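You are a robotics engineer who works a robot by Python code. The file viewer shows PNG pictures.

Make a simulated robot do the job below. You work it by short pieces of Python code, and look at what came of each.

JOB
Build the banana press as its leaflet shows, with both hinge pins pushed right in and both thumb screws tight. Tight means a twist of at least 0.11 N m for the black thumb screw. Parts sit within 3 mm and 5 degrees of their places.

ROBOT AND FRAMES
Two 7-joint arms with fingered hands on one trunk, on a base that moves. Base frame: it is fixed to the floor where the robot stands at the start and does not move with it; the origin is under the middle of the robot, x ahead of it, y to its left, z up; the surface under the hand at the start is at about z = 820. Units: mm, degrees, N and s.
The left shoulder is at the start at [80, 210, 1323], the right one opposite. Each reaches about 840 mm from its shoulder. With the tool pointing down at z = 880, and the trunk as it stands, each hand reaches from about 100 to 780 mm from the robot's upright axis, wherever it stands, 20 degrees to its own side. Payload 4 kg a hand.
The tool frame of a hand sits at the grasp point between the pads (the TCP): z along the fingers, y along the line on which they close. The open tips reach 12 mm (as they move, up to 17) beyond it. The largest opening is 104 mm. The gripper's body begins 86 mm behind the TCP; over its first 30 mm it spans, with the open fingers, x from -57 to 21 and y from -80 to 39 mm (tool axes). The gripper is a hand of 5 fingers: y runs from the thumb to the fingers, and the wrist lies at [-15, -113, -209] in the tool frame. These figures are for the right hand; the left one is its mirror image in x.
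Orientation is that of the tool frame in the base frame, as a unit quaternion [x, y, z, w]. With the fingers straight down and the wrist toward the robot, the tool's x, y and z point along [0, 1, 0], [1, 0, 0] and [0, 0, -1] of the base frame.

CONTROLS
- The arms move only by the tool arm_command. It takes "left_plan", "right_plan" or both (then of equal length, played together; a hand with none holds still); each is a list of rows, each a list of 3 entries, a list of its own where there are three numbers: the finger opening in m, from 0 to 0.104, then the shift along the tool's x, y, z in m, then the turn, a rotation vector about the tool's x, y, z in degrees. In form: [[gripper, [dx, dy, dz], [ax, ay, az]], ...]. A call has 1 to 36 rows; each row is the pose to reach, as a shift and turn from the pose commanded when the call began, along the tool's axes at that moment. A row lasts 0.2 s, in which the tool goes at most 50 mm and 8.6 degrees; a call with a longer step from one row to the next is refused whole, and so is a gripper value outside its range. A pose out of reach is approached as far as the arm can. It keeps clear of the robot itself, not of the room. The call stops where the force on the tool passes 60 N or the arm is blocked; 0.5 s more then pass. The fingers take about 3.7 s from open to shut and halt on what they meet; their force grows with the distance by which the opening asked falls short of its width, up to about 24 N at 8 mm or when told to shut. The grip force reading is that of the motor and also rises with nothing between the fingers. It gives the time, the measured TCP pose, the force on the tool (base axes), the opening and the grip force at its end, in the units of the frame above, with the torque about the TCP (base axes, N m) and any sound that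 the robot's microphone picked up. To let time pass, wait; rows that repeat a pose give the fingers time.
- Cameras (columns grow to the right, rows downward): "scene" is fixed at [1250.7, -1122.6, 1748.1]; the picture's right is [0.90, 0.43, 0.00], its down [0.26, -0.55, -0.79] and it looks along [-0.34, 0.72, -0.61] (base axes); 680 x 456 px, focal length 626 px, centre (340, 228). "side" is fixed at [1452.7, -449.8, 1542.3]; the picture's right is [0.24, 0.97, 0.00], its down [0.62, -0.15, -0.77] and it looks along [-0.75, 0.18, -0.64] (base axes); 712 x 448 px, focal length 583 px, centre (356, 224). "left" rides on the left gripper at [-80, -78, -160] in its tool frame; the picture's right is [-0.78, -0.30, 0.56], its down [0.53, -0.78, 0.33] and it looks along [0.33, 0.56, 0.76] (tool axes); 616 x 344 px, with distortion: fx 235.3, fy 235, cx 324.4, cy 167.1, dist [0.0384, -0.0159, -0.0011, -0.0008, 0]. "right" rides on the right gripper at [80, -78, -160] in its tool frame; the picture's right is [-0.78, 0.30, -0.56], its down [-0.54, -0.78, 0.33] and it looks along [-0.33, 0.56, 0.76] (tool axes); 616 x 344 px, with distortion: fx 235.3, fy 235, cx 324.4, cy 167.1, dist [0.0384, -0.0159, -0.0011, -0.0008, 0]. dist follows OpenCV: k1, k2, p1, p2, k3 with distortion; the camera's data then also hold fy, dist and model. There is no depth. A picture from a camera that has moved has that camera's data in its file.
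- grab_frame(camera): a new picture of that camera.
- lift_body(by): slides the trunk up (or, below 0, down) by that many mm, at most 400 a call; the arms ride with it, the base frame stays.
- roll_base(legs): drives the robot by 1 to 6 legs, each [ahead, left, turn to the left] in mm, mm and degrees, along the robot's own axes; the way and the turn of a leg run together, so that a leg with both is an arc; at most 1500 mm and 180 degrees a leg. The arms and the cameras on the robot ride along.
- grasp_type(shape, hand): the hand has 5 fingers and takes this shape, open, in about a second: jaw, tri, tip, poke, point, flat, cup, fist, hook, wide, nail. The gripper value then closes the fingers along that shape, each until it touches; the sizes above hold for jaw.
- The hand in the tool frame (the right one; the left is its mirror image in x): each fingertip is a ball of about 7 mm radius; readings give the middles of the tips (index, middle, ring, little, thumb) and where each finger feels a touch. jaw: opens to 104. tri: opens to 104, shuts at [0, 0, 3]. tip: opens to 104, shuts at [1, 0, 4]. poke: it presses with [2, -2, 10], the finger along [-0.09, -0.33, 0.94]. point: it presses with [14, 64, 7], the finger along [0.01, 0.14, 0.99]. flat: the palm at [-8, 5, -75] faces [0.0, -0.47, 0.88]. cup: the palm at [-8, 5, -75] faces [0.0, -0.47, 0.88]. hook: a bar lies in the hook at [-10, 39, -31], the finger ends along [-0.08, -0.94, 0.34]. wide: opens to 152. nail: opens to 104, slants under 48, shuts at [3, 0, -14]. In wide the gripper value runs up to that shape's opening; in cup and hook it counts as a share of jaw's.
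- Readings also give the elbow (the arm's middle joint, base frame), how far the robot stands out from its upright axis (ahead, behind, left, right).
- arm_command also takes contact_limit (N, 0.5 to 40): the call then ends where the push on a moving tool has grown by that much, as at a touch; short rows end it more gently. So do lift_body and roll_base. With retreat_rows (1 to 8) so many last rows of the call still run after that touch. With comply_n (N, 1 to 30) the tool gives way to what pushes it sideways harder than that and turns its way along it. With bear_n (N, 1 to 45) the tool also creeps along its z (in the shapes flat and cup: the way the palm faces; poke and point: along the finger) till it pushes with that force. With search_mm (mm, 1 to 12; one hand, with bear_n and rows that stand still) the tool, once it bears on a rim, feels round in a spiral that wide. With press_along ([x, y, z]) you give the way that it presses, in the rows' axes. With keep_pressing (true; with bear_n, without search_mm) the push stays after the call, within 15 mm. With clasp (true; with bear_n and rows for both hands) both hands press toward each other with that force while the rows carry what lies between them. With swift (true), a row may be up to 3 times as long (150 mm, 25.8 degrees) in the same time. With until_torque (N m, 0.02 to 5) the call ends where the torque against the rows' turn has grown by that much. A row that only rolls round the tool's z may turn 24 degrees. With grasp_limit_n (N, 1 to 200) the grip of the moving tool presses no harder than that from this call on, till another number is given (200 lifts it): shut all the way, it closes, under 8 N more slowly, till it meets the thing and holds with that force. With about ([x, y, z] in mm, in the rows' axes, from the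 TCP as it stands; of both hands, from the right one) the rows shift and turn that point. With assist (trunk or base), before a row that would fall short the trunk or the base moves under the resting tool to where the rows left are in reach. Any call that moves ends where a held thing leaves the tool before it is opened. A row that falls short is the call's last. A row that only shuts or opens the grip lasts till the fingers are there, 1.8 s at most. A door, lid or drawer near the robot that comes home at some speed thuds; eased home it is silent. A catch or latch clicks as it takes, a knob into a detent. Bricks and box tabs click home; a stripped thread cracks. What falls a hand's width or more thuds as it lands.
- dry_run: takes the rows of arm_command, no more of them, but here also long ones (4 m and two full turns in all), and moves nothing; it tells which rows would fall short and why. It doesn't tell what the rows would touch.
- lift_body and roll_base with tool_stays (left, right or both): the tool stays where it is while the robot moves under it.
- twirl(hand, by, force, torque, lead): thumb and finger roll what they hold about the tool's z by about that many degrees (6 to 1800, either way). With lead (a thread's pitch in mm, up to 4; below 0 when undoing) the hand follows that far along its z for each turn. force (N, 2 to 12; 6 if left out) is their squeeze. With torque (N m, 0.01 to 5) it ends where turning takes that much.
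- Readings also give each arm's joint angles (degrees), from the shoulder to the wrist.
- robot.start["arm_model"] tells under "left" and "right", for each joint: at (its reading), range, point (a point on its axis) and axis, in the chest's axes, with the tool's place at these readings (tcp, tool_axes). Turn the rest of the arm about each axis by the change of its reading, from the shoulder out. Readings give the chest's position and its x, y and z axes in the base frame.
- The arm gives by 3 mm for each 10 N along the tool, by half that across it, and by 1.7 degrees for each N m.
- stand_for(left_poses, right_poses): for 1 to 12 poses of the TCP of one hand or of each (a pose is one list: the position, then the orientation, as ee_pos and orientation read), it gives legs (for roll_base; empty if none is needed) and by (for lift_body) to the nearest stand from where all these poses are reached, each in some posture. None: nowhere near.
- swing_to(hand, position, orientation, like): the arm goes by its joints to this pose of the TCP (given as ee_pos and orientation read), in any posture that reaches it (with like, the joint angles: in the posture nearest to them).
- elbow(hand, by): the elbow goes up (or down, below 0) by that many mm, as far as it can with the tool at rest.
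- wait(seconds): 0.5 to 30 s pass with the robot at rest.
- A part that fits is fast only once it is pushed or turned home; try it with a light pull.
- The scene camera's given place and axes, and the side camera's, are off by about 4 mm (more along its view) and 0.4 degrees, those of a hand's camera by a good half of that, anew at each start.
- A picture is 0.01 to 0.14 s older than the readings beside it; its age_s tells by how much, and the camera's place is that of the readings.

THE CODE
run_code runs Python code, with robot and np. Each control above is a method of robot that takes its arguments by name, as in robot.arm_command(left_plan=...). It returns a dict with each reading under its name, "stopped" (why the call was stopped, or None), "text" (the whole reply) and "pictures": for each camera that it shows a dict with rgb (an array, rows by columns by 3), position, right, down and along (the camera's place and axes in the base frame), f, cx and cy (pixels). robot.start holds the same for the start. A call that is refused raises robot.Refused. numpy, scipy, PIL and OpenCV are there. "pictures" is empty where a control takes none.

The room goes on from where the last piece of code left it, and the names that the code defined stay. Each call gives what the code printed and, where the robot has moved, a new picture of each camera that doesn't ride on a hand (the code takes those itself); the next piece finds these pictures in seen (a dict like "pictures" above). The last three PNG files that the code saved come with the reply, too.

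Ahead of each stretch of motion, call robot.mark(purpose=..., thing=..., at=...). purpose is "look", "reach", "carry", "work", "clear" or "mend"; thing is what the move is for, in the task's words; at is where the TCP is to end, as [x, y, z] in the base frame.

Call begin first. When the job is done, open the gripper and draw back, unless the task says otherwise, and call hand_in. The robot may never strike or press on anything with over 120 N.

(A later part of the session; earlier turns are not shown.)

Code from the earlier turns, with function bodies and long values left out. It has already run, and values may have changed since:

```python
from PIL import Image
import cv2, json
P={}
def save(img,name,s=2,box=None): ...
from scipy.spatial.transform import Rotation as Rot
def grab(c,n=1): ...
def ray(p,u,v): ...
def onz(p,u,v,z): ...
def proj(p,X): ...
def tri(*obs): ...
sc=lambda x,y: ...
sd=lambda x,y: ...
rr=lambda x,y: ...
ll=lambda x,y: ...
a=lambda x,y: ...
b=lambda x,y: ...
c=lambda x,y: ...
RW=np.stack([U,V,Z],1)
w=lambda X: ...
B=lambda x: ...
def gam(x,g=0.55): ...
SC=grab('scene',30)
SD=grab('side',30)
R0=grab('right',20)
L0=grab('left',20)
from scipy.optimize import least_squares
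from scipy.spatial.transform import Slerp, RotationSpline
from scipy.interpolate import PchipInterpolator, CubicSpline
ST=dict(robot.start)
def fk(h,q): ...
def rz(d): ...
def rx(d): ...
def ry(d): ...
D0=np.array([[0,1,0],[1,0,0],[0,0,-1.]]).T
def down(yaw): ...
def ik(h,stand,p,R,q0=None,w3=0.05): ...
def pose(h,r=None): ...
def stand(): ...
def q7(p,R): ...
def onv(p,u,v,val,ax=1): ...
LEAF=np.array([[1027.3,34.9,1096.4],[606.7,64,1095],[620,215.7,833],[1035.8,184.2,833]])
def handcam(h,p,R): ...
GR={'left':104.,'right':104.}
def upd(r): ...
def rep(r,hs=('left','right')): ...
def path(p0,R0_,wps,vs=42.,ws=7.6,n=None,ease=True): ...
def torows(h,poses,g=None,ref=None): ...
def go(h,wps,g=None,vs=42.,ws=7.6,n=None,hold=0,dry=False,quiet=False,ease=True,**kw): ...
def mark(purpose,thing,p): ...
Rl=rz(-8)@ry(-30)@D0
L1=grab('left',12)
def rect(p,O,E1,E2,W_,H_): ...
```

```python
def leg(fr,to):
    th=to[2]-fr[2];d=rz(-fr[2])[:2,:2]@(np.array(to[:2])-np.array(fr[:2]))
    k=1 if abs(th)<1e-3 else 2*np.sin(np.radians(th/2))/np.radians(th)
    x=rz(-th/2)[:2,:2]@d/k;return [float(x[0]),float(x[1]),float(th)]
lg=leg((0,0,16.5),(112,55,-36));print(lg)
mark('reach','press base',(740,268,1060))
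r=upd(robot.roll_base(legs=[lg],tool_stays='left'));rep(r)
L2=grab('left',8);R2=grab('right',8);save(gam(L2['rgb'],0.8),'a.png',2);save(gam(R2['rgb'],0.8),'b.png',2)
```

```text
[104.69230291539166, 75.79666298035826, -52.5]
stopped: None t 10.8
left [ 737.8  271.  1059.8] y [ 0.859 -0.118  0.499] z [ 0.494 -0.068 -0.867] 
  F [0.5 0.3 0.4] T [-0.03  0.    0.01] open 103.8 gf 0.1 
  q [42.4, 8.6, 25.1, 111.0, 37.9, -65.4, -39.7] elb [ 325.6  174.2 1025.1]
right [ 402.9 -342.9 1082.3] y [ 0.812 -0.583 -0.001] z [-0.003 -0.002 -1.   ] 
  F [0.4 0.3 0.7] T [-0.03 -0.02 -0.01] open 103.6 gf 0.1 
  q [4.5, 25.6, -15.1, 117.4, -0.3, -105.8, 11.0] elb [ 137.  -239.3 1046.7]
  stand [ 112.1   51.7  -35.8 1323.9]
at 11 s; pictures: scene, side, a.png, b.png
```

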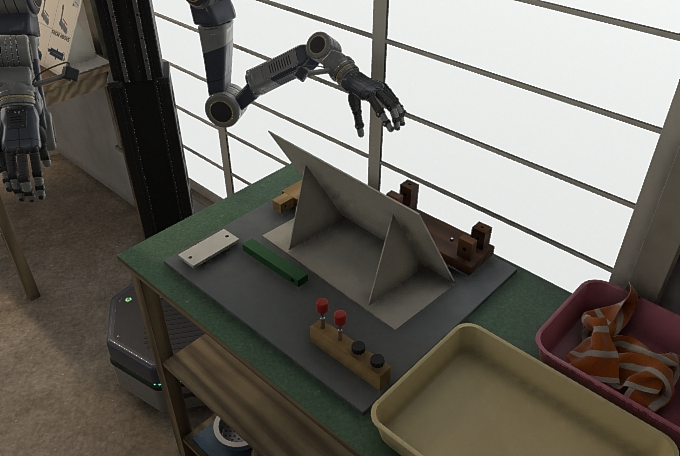

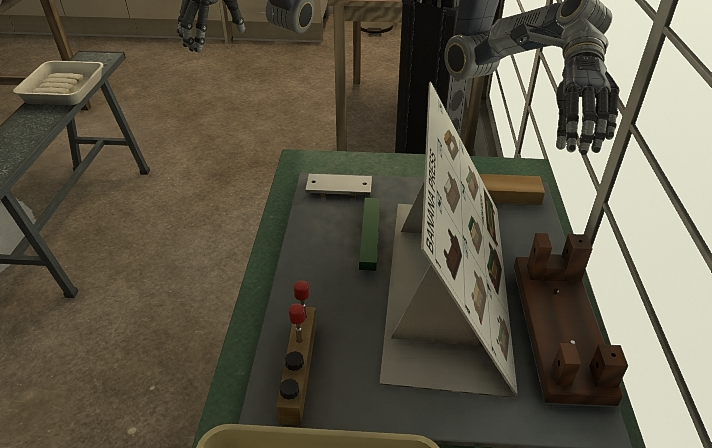

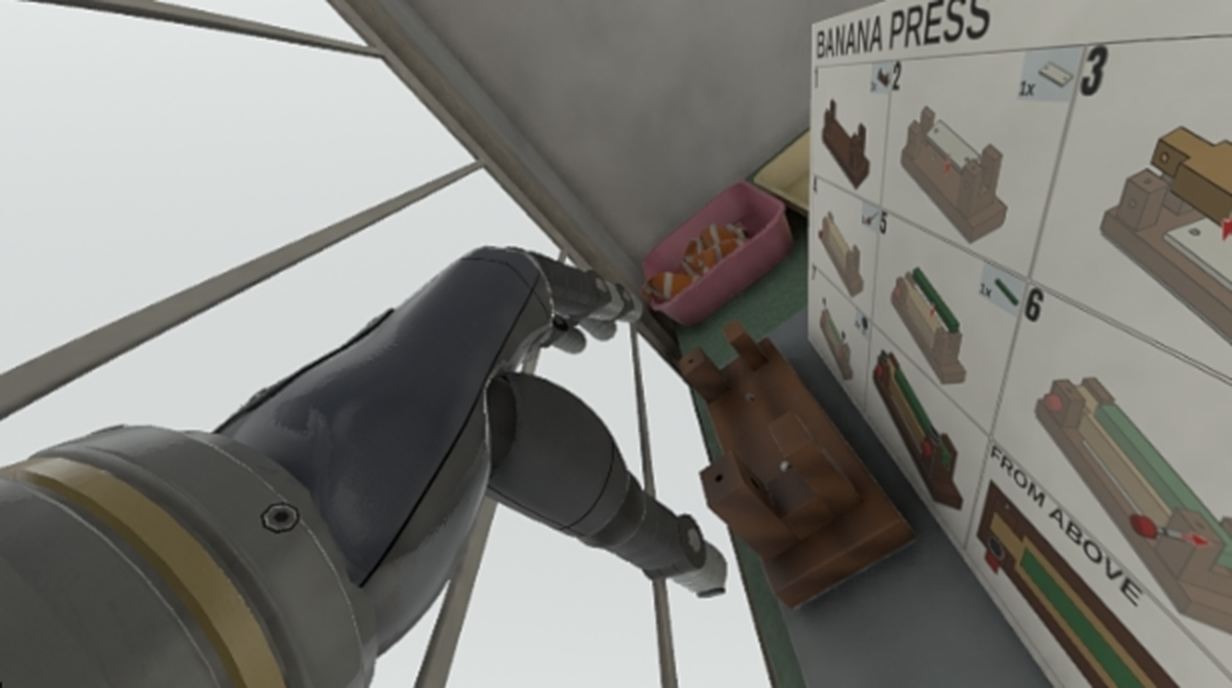

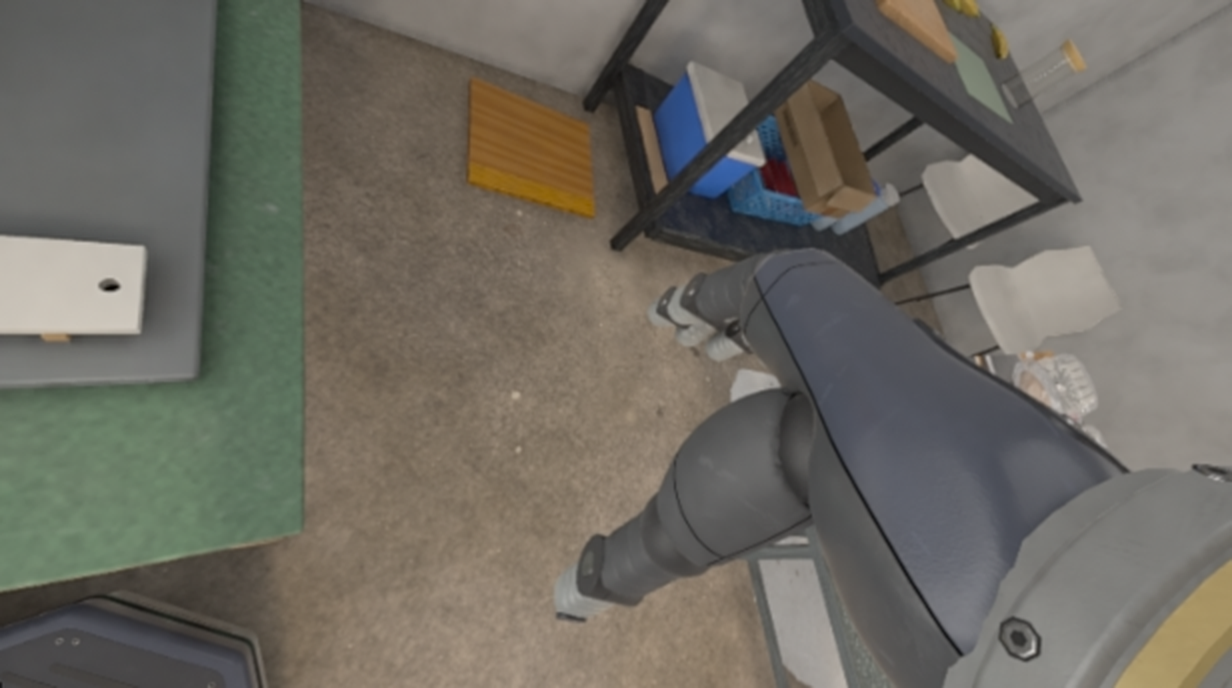

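```python
from scipy.ndimage import map_coordinates
PAR=dict(bL=130,bW=50,bT=19,px=100,pl=17,gap=16.5,thin=36.5,thick=46.5,hl=48,ht=72,hb=22,zl=27,zt=51,sy=31.5,hr=4.5,
 plL=66,plW=28,plT=6,plH=53,plr=4, jL=182,jS=28,jE=14,jW=28,jw=16,jH=30,jz=15, gL=168,gE=14,gW=16,gH=18,gz=9,rL=88,rW=15,rH=39,mL=302,mW=260,mT=12)
def setpose(n,v): 
    for k,x in zip('uvzabc',list(v)+[0,0]): PAR[n+'.'+k]=float(x)
def getpose(n,Q=None):
    Q=Q or PAR
    return np.array([Q[n+'.u'],Q[n+'.v'],Q[n+'.z']]),Rot.from_euler('ZYX',[Q[n+'.a'],Q[n+'.b'],Q[n+'.c']],degrees=True).as_matrix()
setpose('base0',(920,269.5,863,0));setpose('plate0',(557,-98,846,90));setpose('jaw0',(561,127,832,-91));setpose('green0',(780,-32,832,-1));setpose('rack0',(1006,-126.5,832,-1));setpose('mat0',(808,67,832,-1.2))
for c_ in('scene','side','left','right'): setpose('cam'+c_,(0,0,0,0))
def shape(n,Q):
    g=type('G',(),Q);X_,Y_,Z_=0,1,2
    if n.startswith('base'):
        bx=[(-g.bL,g.bL,-g.bW,g.bW,-g.bT,0),(-g.px-g.pl,-g.px+g.pl,-g.gap,g.gap,0,g.hb)];ci=[]
        for s,h,z in((1,g.hl,g.zl),(-1,g.ht,g.zt)):
            x=s*g.px
            bx+=[(x-g.pl,x+g.pl,g.gap,g.thick,0,h),(x-g.pl,x+g.pl,-g.thin,-g.gap,0,h)]
            ci+=[((x,g.sy,h),Z_,3)]+[((x,y,z),Y_,g.hr) for y in(g.thick,g.gap,-g.gap,-g.thin)]
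        return bx,ci
    if n.startswith('plate'): return [(-g.plL,g.plL,-g.plW,g.plW,-g.plT,0)],[((s*g.plH,0,0),Z_,g.plr) for s in(1,-1)]
    if n.startswith('jaw'): return [(-g.jL,-g.jS,-g.jW,g.jW,0,g.jH),(-g.jS,g.jE,-g.jw,g.jw,0,g.jH)],[((0,s*g.jw,g.jz),Y_,g.hr) for s in(1,-1)]
    if n.startswith('green'): return [(-g.gL,g.gE,-g.gW,g.gW,0,g.gH)],[((0,s*g.gW,g.gz),Y_,g.hr) for s in(1,-1)]
    if n.startswith('rack'): return [(-g.rL,g.rL,-g.rW,g.rW,0,g.rH)],[]
    if n.startswith('mat'): return [(-g.mL,g.mL,-g.mW,g.mW,-g.mT,0)],[]
NS={}
def samples(n,Q):
    bx,ci=shape(n,Q);Ps=[];Ts=[];key=n.rstrip('0123456789')
    for bi,b_ in enumerate(bx):
        for ax in range(3):
            o=[i for i in range(3) if i!=ax]
            m=NS.setdefault((key,bi,ax),int(np.clip((b_[2*ax+1]-b_[2*ax])/5,2,24)))
            t=(np.arange(m)+1)/(m+1)
            for i in(0,1):
                for j in(0,1):
                    p=np.zeros((m,3));p[:,ax]=b_[2*ax]+t*(b_[2*ax+1]-b_[2*ax]);p[:,o[0]]=b_[2*o[0]+i];p[:,o[1]]=b_[2*o[1]+j]
                    T=np.zeros((m,3));T[:,ax]=1;Ps.append(p);Ts.append(T)
    an=np.arange(10)*np.pi/5
    for c_,ax,r_ in ci:
        o=[i for i in range(3) if i!=ax];p=np.tile(np.array(c_,float),(10,1));T=np.zeros((10,3))
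        p[:,o[0]]+=r_*np.cos(an);p[:,o[1]]+=r_*np.sin(an);T[:,o[0]]=-np.sin(an);T[:,o[1]]=np.cos(an);Ps.append(p);Ts.append(T)
    t,R=getpose(n,Q);return np.vstack(Ps)@R.T+t,np.vstack(Ts)@R.T
def cam(vw,Q=None):
    Q=Q or PAR;p=dict(vw['p']);C=np.stack([p['right'],p['down'],p['along']],1);u_,_,vt=np.linalg.svd(C);C=u_@vt;pos=np.array(p['position'],float)
    for n in ['cam'+vw['c']]+([vw['n']] if vw['n']+'.u' in Q else []):
        t,R=getpose(n,Q);pos=pos+C@t;C=C@R
    p['position']=pos;p['right'],p['down'],p['along']=C.T;return p
def pj(vw,X,Q=None): return proj(cam(vw,Q),np.atleast_2d(X)@RW.T)-(0.5 if vw['c'] in('scene','side') else 0)
def visible(vw,X):
    o=RW.T@cam(vw)['position'];ok=np.ones(len(X),bool)
    for n in vw['objs']:
        t,R=getpose(n);ol=R.T@(o-t);d=(X-t)@R-ol;d[np.abs(d)<1e-9]=1e-9
        for b_ in shape(n,PAR)[0]:
            lo=np.array(b_[::2])+.25;hi=np.array(b_[1::2])-.25
            if n.startswith('mat'): hi[2]-=0.0
            t1=(lo-ol)/d;t2=(hi-ol)/d;tn=np.minimum(t1,t2).max(1);tf=np.maximum(t1,t2).min(1)
            ok&=~((tn<tf)&(tn<1)&(tf>0))
    e1=LEAF[1]-LEAF[0];e2=LEAF[3]-LEAF[0];nn=np.cross(e1,e2);s=((LEAF[0]-o)@nn)/((X-o)@nn);H=o+s[:,None]*(X-o)-LEAF[0]
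    a1=H@e1/(e1@e1);a2=H@e2/(e2@e2);ok&=~((s>0)&(s<1)&(a1>-.02)&(a1<1.02)&(a2>-.03)&(a2<1.03))
    c_=cam(vw);dd=X@RW.T-c_['position'];ok&=(dd@c_['along'])>0.5*np.linalg.norm(dd,axis=1)
    uv=pj(vw,X);h_,w_=vw['p']['rgb'].shape[:2];ok&=(uv[:,0]>3)&(uv[:,1]>3)&(uv[:,0]<w_-4)&(uv[:,1]<h_-4)
    if vw.get('mask') is not None:
        ii=np.clip(np.nan_to_num(uv).round(),0,[w_-1,h_-1]).astype(int);ok&=~vw['mask'][ii[:,1],ii[:,0]]
    return ok
def polymask(shape_,polys):
    m=np.zeros(shape_[:2],np.uint8)
    for p in polys: cv2.fillPoly(m,[np.array(p).round().astype(np.int32)],1)
    return m>0
HM={'left':[[(0,225),(105,208),(235,118),(270,118),(325,140),(325,165),(295,185),(315,225),(368,275),(368,303),(335,303),(250,255),(190,344),(0,344)]],
    'right':[[(616,228),(555,225),(410,120),(380,122),(320,142),(320,165),(360,188),(330,235),(272,285),(275,315),(310,310),(400,265),(470,344),(616,344)]]}
VW={}
def addview(n,c_,p,objs,polys=None):
    vw=dict(n=n,c=c_,p=p,objs=list(objs));polys=HM.get(c_,[]) if polys is None else polys
    vw['mask']=polymask(p['rgb'].shape,polys);vw['g']=gam(p['rgb'],0.8);VW[n]=vw
    if c_ in('left','right'): setpose(n,(0,0,0,0))
    return vw
def match(vw,n,rng,thr=5):
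    X,T=samples(n,PAR);idx=np.where(visible(vw,X))[0]
    if not len(idx): return None
    uv=pj(vw,X[idx]);tt=pj(vw,X[idx]+0.5*T[idx])-uv;tt/=np.linalg.norm(tt,axis=1)[:,None]+1e-9;nn=tt[:,::-1]*[1,-1]
    s=np.arange(-rng-.5,rng+.51,.125);prof=0
    for k in(-.7,0,.7):
        q=uv[:,None]+s[None,:,None]*nn[:,None]+k*tt[:,None]
        prof=prof+cv2.remap(vw['g'].astype(np.float32),q[...,0].astype(np.float32),q[...,1].astype(np.float32),cv2.INTER_CUBIC)/3
    gr=np.linalg.norm(prof[:,8:]-prof[:,:-8],axis=2);sc_=s[4:-4]
    k=(gr*np.exp(-.5*(sc_/(rng*1.5))**2)).argmax(1);ar=np.arange(len(k))
    for _ in range(4):
        k=np.where(gr[ar,np.minimum(k+1,len(sc_)-1)]>gr[ar,k],k+1,np.where(gr[ar,np.maximum(k-1,0)]>gr[ar,k],k-1,k))
    gm=gr[ar,k];ok=(gm>thr)&(k>0)&(k<len(sc_)-1)
    return idx[ok],(uv+sc_[k][:,None]*nn)[ok],nn[ok],np.clip(gm[ok]/25,.25,1)
PRI={}
def fit(views,free,rngs=(3,2,1.5,1),only=None,extra=None,pr=True):
    keys=[]
    for f in free:
        if ':' in f: n,cs=f.split(':');keys+=[n+'.'+c_ for c_ in cs]
        else: keys.append(f)
    x00=np.array([PAR[k] for k in keys],float);mu=x00.copy();sg=np.full(len(keys),8.)
    for i,k in enumerate(keys):
        n=k.split('.')[0];tr=k[-1] in 'uvz'
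        if k in PRI: mu[i],sg[i]=PRI[k]
        elif n in('camscene','camside'): mu[i]=0;sg[i]=(6 if k[-1]=='z' else 3.5) if tr else .35
        elif n in('camleft','camright'): mu[i]=0;sg[i]=2 if tr else .22
        elif n in VW: mu[i]=0;sg[i]=.6 if tr else .08
    for rng in rngs:
        Ms=[(VW[v],n,match(VW[v],n,rng)) for v in views for n in VW[v]['objs'] if only is None or n in only];Ms=[m for m in Ms if m[2] is not None and len(m[2][0])]
        def res(x,split=False):
            Q=dict(PAR);Q.update(zip(keys,x));S={};out=[]
            for vw,n,(idx,q,nn,wt) in Ms:
                if n not in S:S[n]=samples(n,Q)[0]
                e=((pj(vw,S[n][idx],Q)-q)*nn).sum(1)
                out.append(e if split else wt*np.sign(e)*np.sqrt(np.log1p((e/.4)**2))*.6)
            if split: return out
            return np.concatenate(out+[(x-mu)/sg]+([extra(Q)] if extra else []))
        s=least_squares(res,np.array([PAR[k] for k in keys],float),max_nfev=8,diff_step=None,x_scale=np.minimum(sg,1))
        PAR.update(zip(keys,map(float,s.x)))
    sd_=np.sqrt(np.diag(np.linalg.inv(s.jac.T@s.jac)))
    if pr:
        print(' '.join(f'{k}={PAR[k]:.2f}({e:.2f})' for k,e in zip(keys,sd_) if k.split('.')[0] not in VW))
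        print([(m[0]['n'],m[1],len(e),round(float(np.median(np.abs(e))),2)) for m,e in zip(Ms,res(s.x,True))])
def overlay(v,box=None,s=4,name=None,pts=None,g=0.6,objs=None):
    vw=VW[v];im=gam(vw['p']['rgb'],g).astype(np.uint8);box=box or (0,0,im.shape[1],im.shape[0])
    im=cv2.resize(im[box[1]:box[3],box[0]:box[2]],None,fx=s,fy=s,interpolation=cv2.INTER_CUBIC)
    def dot(X,col,r):
        for q in (pj(vw,X)+.5-box[:2])*s-.5:
            if np.abs(q).max()<1e4: cv2.circle(im,(int(round(q[0])),int(round(q[1]))),r,col,-1)
    for n in (vw['objs'] if objs is None else objs):
        X=samples(n,PAR)[0];X=X[visible(vw,X)]
        if len(X):dot(X,(0,255,255),1)
    if pts is not None: dot(np.array(pts,float),(255,0,255),2)
    if name: Image.fromarray(im).save(name)
    return im
O0=['base0','plate0','jaw0','green0','rack0','mat0']
for n,c_,p in[('SC','scene',SC),('SD','side',SD),('L0','left',L0),('L1','left',L1),('R0','right',R0),('R2','right',R2)]: addview(n,c_,p,O0)
import time;t0=time.time()
V0=['SC','SD','L0','L1','R0','R2']
CAMS=['cam'+c_+':uvzabc' for c_ in('scene','side','left','right')]
POS=['base0:uvza','plate0:uvza','jaw0:uva','green0:uva','rack0:uva','mat0:uva']
fit(V0,CAMS+POS+['mL','mW','jL','gL'],rngs=(3,2));print(time.time()-t0)
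overlay('SD',(260,150,650,440),4,'a.png');overlay('R0',(50,0,400,290),4,'b.png');overlay('L1',(325,150,475,320),8,'c.png');
```

```text
camscene.u=-2.32(2.14) camscene.v=-0.57(1.88) camscene.z=-5.07(1.31) camscene.a=-0.22(0.07) camscene.b=0.20(0.08) camscene.c=0.01(0.07) camside.u=2.87(1.54) camside.v=-1.31(1.19) camside.z=-3.14(1.03) camside.a=-0.08(0.07) camside.b=-0.13(0.07) camside.c=-0.16(0.07) camleft.u=0.90(0.87) camleft.v=0.64(1.01) camleft.z=-3.59(0.76) camleft.a=-0.12(0.06) camleft.b=0.24(0.09) camleft.c=0.05(0.11) camright.u=0.98(0.77) camright.v=-1.10(0.91) camright.z=3.11(0.52) camright.a=0.09(0.07) camright.b=0.12(0.09) camright.c=0.14(0.09) base0.u=923.83(0.70) base0.v=269.98(0.84) base0.z=866.15(0.34) base0.a=0.35(0.07) plate0.u=559.97(0.49) plate0.v=-97.75(0.57) plate0.z=846.15(0.34) plate0.a=89.06(0.23) jaw0.u=563.46(0.52) jaw0.v=126.13(0.64) jaw0.a=-91.09(0.12) green0.u=781.44(0.74) green0.v=-31.37(0.76) green0.a=-1.15(0.17) rack0.u=1008.48(0.75) rack0.v=-124.73(0.88) rack0.a=-0.86(0.14) mat0.u=809.78(0.59) mat0.v=68.75(0.80) mat0.a=-0.71(0.07) mL=301.56(0.31) mW=260.38(0.27) jL=181.53(0.33) gL=168.53(0.66)
[('SC', 'base0', 306, 0.32), ('SC', 'plate0', 130, 0.23), ('SC', 'jaw0', 104, 0.31), ('SC', 'green0', 108, 0.29), ('SC', 'rack0', 103, 0.15), ('SC', 'mat0', 88, 0.66), ('SD', 'base0', 435, 0.49), ('SD', 'plate0', 112, 0.19), ('SD', 'jaw0', 70, 0.2), ('SD', 'green0', 109, 0.37), ('SD', 'rack0', 105, 0.24), ('SD', 'mat0', 61, 0.53), ('L0', 'base0', 106, 0.6), ('L0', 'plate0', 10, 0.16), ('L0', 'jaw0', 157, 0.16), ('L0', 'green0', 10, 0.26), ('L0', 'mat0', 34, 0.29), ('L1', 'base0', 381, 0.41), ('L1', 'mat0', 8, 0.53), ('R0', 'base0', 235, 0.54), ('R0', 'plate0', 87, 0.36), ('R0', 'jaw0', 174, 0.22), ('R0', 'green0', 68, 0.32), ('R0', 'rack0', 22, 0.44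), ('R0', 'mat0', 65, 0.57), ('R2', 'plate0', 43, 0.55), ('R2', 'mat0', 31, 0.71)]
2.4299423694610596
at 11 s; pictures: a.png, b.png, c.png
```

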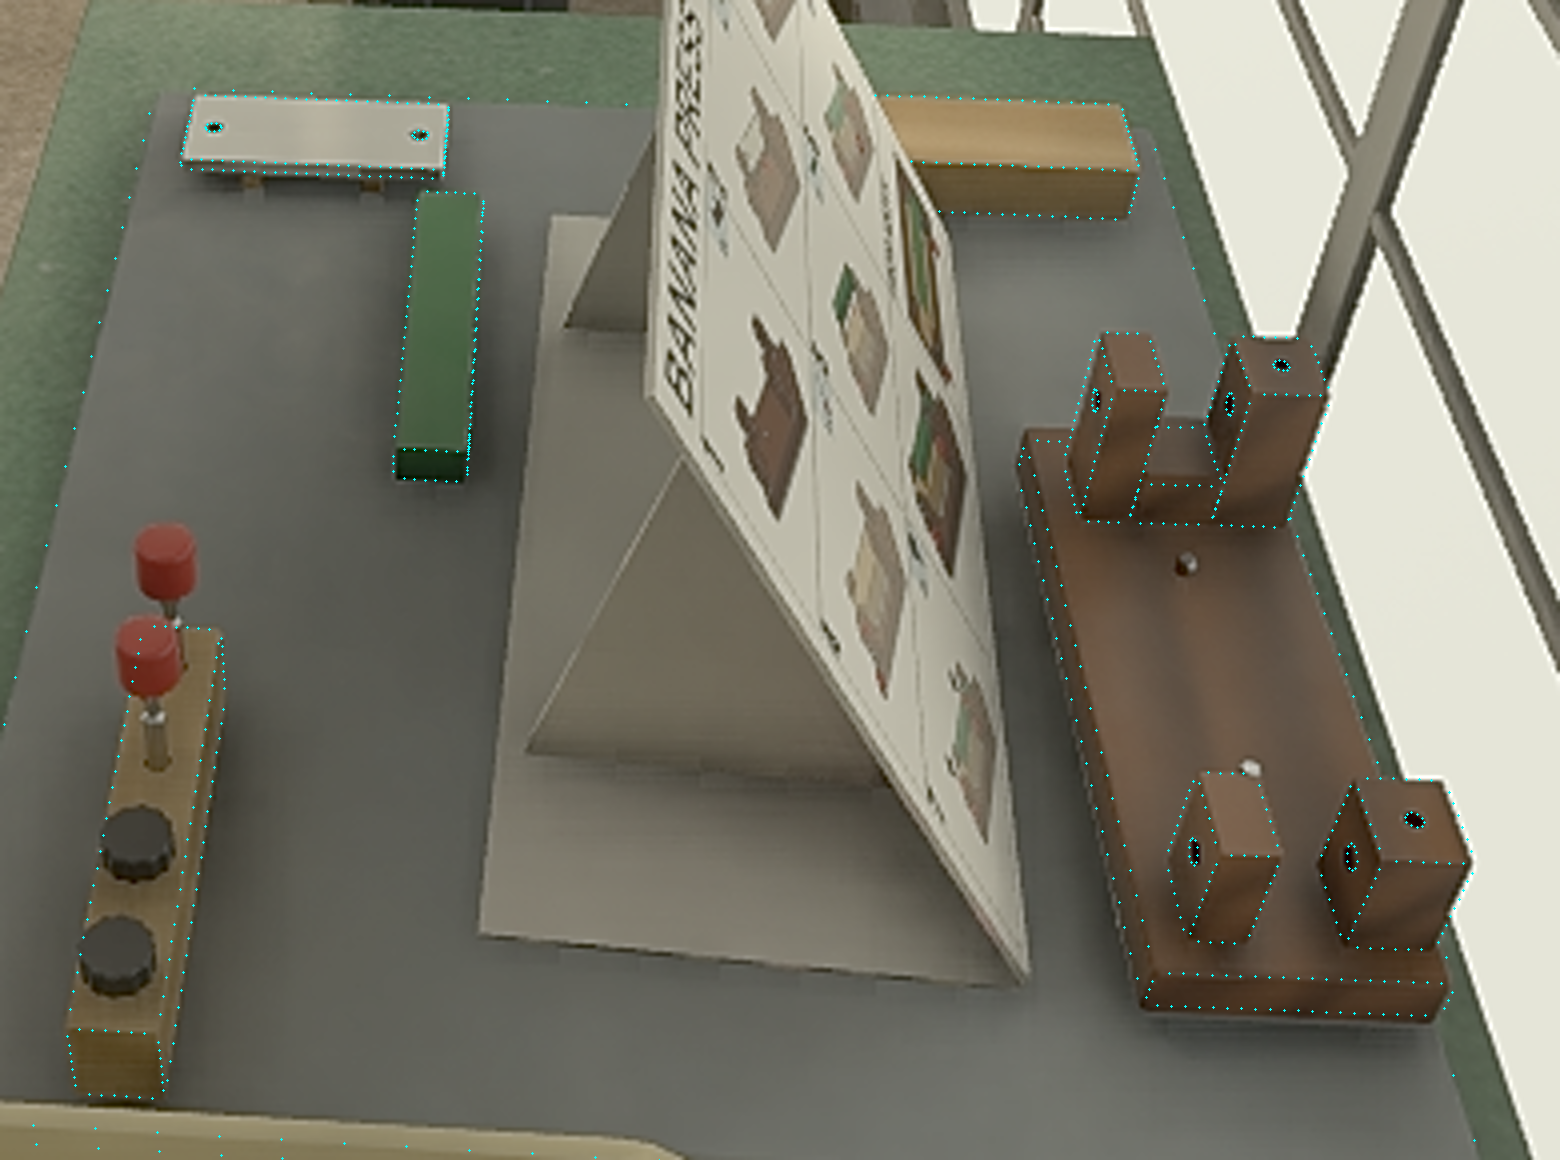

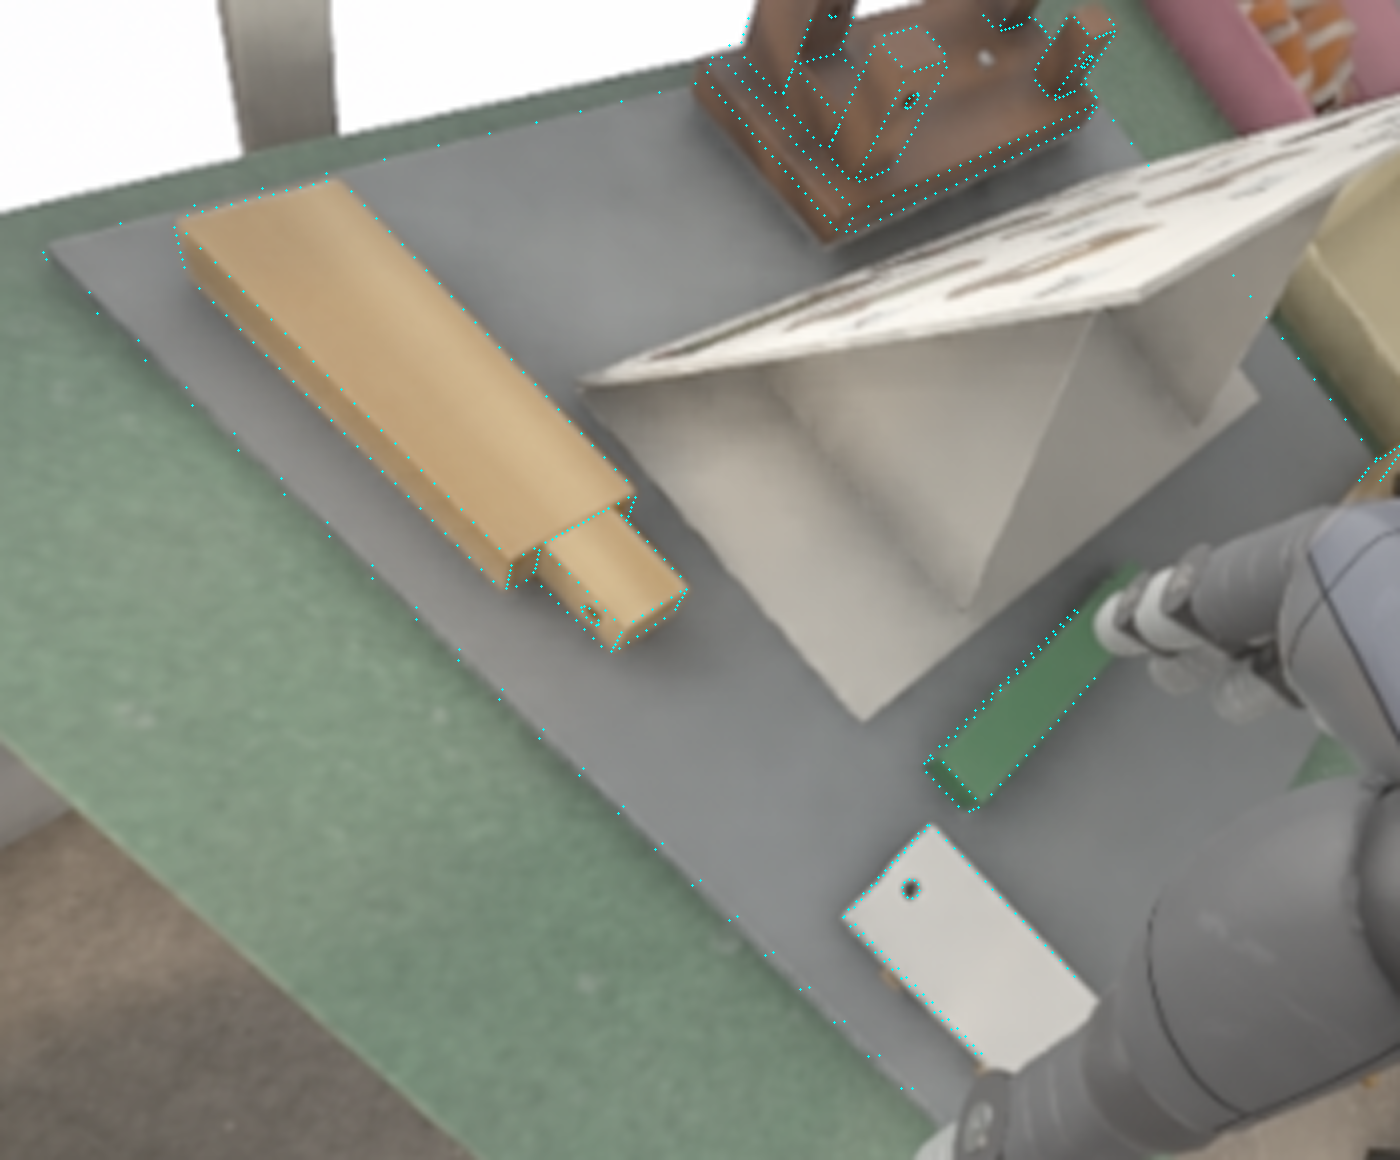

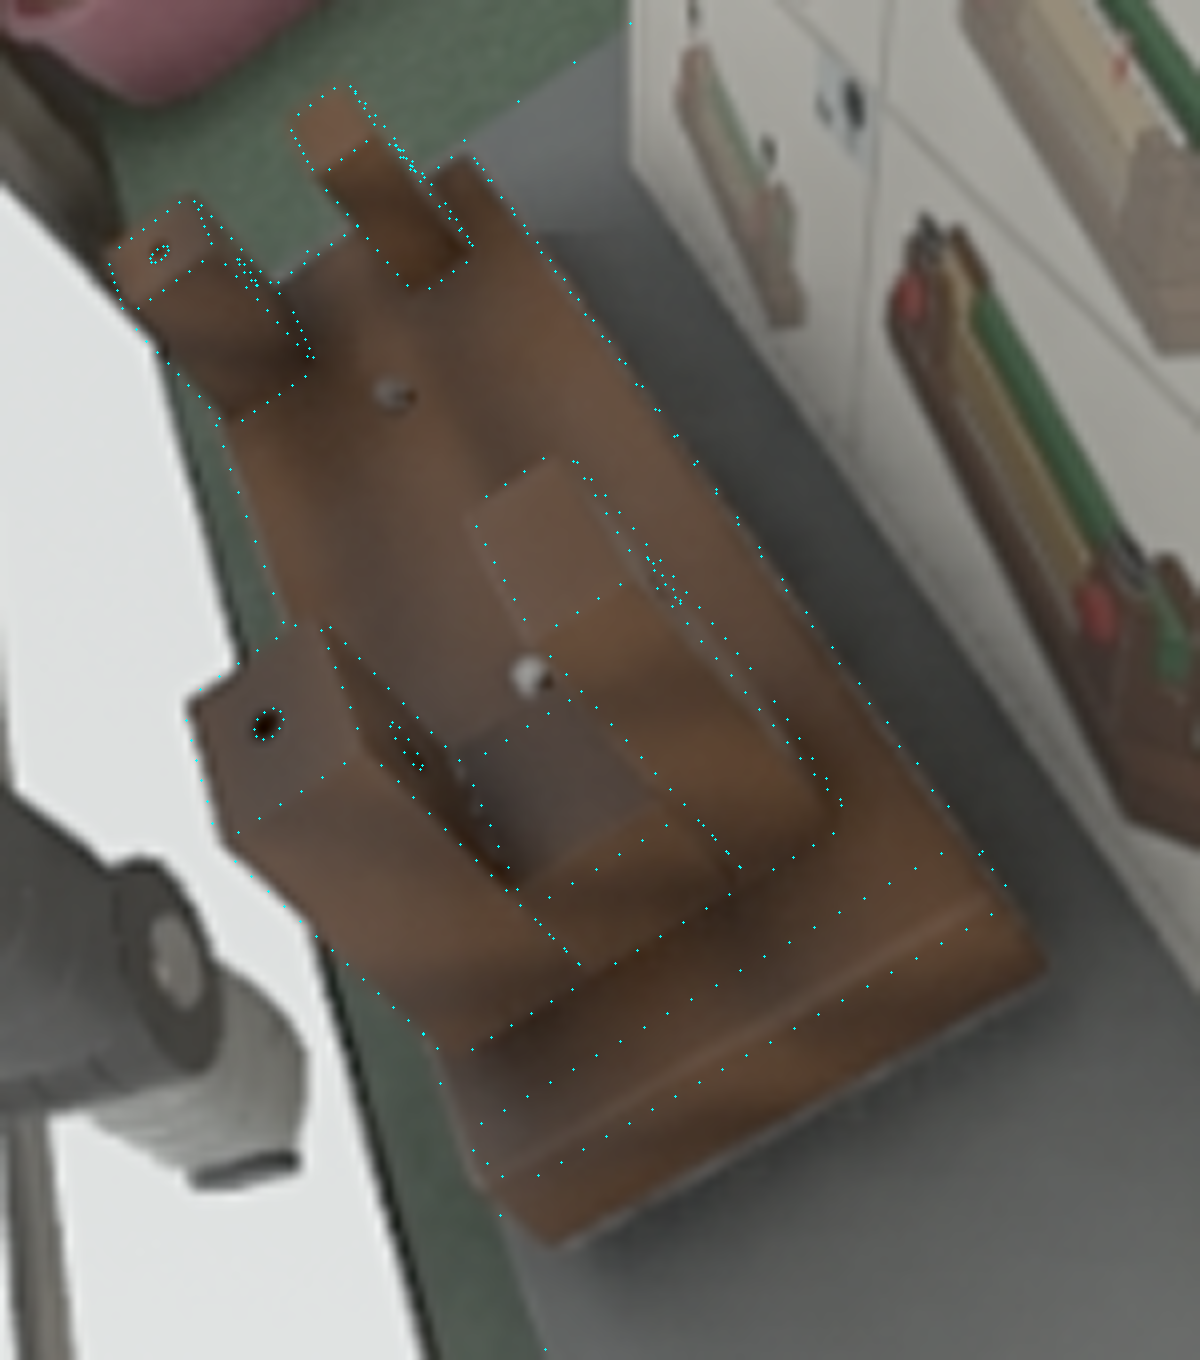

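```python
PAR.update(bL2=141,hb=28,bL=129,bT=20,jh=27,jb=0.,mT=6,bW=49)
_shape=shape
def shape(n,Q):
    bx,ci=_shape(n,Q)
    if n.startswith('base'): bx[0]=(-Q['bL2'],)+bx[0][1:]
    if n.startswith('jaw'): bx[1]=bx[1][:4]+(Q['jb'],Q['jh'])
    return bx,ci
SH='bL bL2 bW bT px pl gap thin thick hl ht hb zl zt sy hr plL plW plT plH plr jL jS jE jW jw jH jh jb jz gL gE gW gH gz rL rW rH mL mW mT'.split()
VW['SD']['mask']=polymask(SD['rgb'].shape,[[(190,420),(445,428),(445,448),(190,448)]])
ex=lambda Q:np.array([(Q[n+'.z']-Q['mat0.z'])/.1 for n in('jaw0','green0','rack0')])
POS=[n+':uvza' for n in O0]
fit(V0,CAMS+POS+SH+[v+':uvzabc' for v in V0[2:]],rngs=(2.5,2,1.5,1.5,1,1),extra=ex)
overlay('SC',(160,120,530,420),4,'a.png');overlay('L0',(335,0,616,160),6,'b.png');overlay('L1',(325,150,475,320),8,'c.png');
```

```text
camscene.u=2.14(2.33) camscene.v=-0.49(2.08) camscene.z=-2.22(2.95) camscene.a=0.02(0.08) camscene.b=-0.03(0.09) camscene.c=0.02(0.07) camside.u=2.04(1.86) camside.v=0.97(1.67) camside.z=-0.05(2.42) camside.a=-0.00(0.08) camside.b=-0.10(0.08) camside.c=0.01(0.07) camleft.u=1.74(1.23) camleft.v=1.68(1.20) camleft.z=-3.86(1.12) camleft.a=-0.13(0.10) camleft.b=0.27(0.10) camleft.c=0.11(0.11) camright.u=1.33(1.09) camright.v=-1.56(1.15) camright.z=2.36(1.12) camright.a=0.02(0.10) camright.b=0.03(0.10) camright.c=-0.08(0.10) base0.u=922.46(1.49) base0.v=268.95(1.36) base0.z=865.11(1.43) base0.a=0.03(0.10) plate0.u=557.65(0.99) plate0.v=-97.37(0.94) plate0.z=847.10(1.45) plate0.a=89.06(0.20) jaw0.u=562.44(1.02) jaw0.v=124.67(1.12) jaw0.z=831.19(1.48) jaw0.a=-91.15(0.13) green0.u=777.00(1.60) green0.v=-31.40(1.06) green0.z=831.19(1.47) green0.a=-0.97(0.16) rack0.u=1007.43(1.56) rack0.v=-125.18(1.20) rack0.z=831.18(1.47) rack0.a=-0.98(0.14) mat0.u=807.37(1.24) mat0.v=68.31(1.13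) mat0.z=831.16(1.47) mat0.a=-1.00(0.08) bL=128.86(0.41) bL2=138.66(0.53) bW=49.15(0.18) bT=24.31(0.43) px=100.27(0.25) pl=16.75(0.13) gap=15.83(0.11) thin=35.22(0.17) thick=45.44(0.21) hl=48.47(0.33) ht=72.27(0.34) hb=27.60(0.53) zl=26.29(0.50) zt=50.53(0.60) sy=31.18(0.32) hr=4.03(0.19) plL=65.49(0.20) plW=29.49(0.12) plT=-0.01(0.26) plH=53.00(8.00) plr=4.00(8.00) jL=182.22(0.65) jS=29.05(0.49) jE=13.93(0.49) jW=27.84(0.14) jw=15.10(0.20) jH=31.01(0.37) jh=31.72(0.44) jb=4.59(0.68) jz=18.45(0.70) gL=164.87(1.22) gE=16.80(1.13) gW=15.08(0.14) gH=19.55(0.42) gz=10.54(1.14) rL=87.88(0.32) rW=14.96(0.14) rH=40.74(0.52) mL=300.87(0.64) mW=259.89(0.58) mT=0.59(0.36)
[('SC', 'base0', 301, 0.13), ('SC', 'plate0', 98, 0.11), ('SC', 'jaw0', 94, 0.14), ('SC', 'green0', 108, 0.13), ('SC', 'rack0', 100, 0.12), ('SC', 'mat0', 111, 0.24), ('SD', 'base0', 437, 0.13), ('SD', 'plate0', 100, 0.14), ('SD', 'jaw0', 67, 0.13), ('SD', 'green0', 108, 0.13), ('SD', 'rack0', 96, 0.14), ('SD', 'mat0', 83, 0.25), ('L0', 'base0', 136, 0.22), ('L0', 'plate0', 24, 0.1), ('L0', 'jaw0', 152, 0.13), ('L0', 'green0', 11, 0.21), ('L0', 'mat0', 58, 0.13), ('L1', 'base0', 396, 0.23), ('L1', 'mat0', 10, 0.17), ('R0', 'base0', 240, 0.14), ('R0', 'plate0', 96, 0.12), ('R0', 'jaw0', 172, 0.12), ('R0', 'green0', 56, 0.24), ('R0', 'rack0', 18, 0.14), ('R0', 'mat0', 66, 0.14), ('R2', 'plate0', 61, 0.11), ('R2', 'mat0', 30, 0.13)]
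at 11 s; pictures: a.png, b.png, c.png
```

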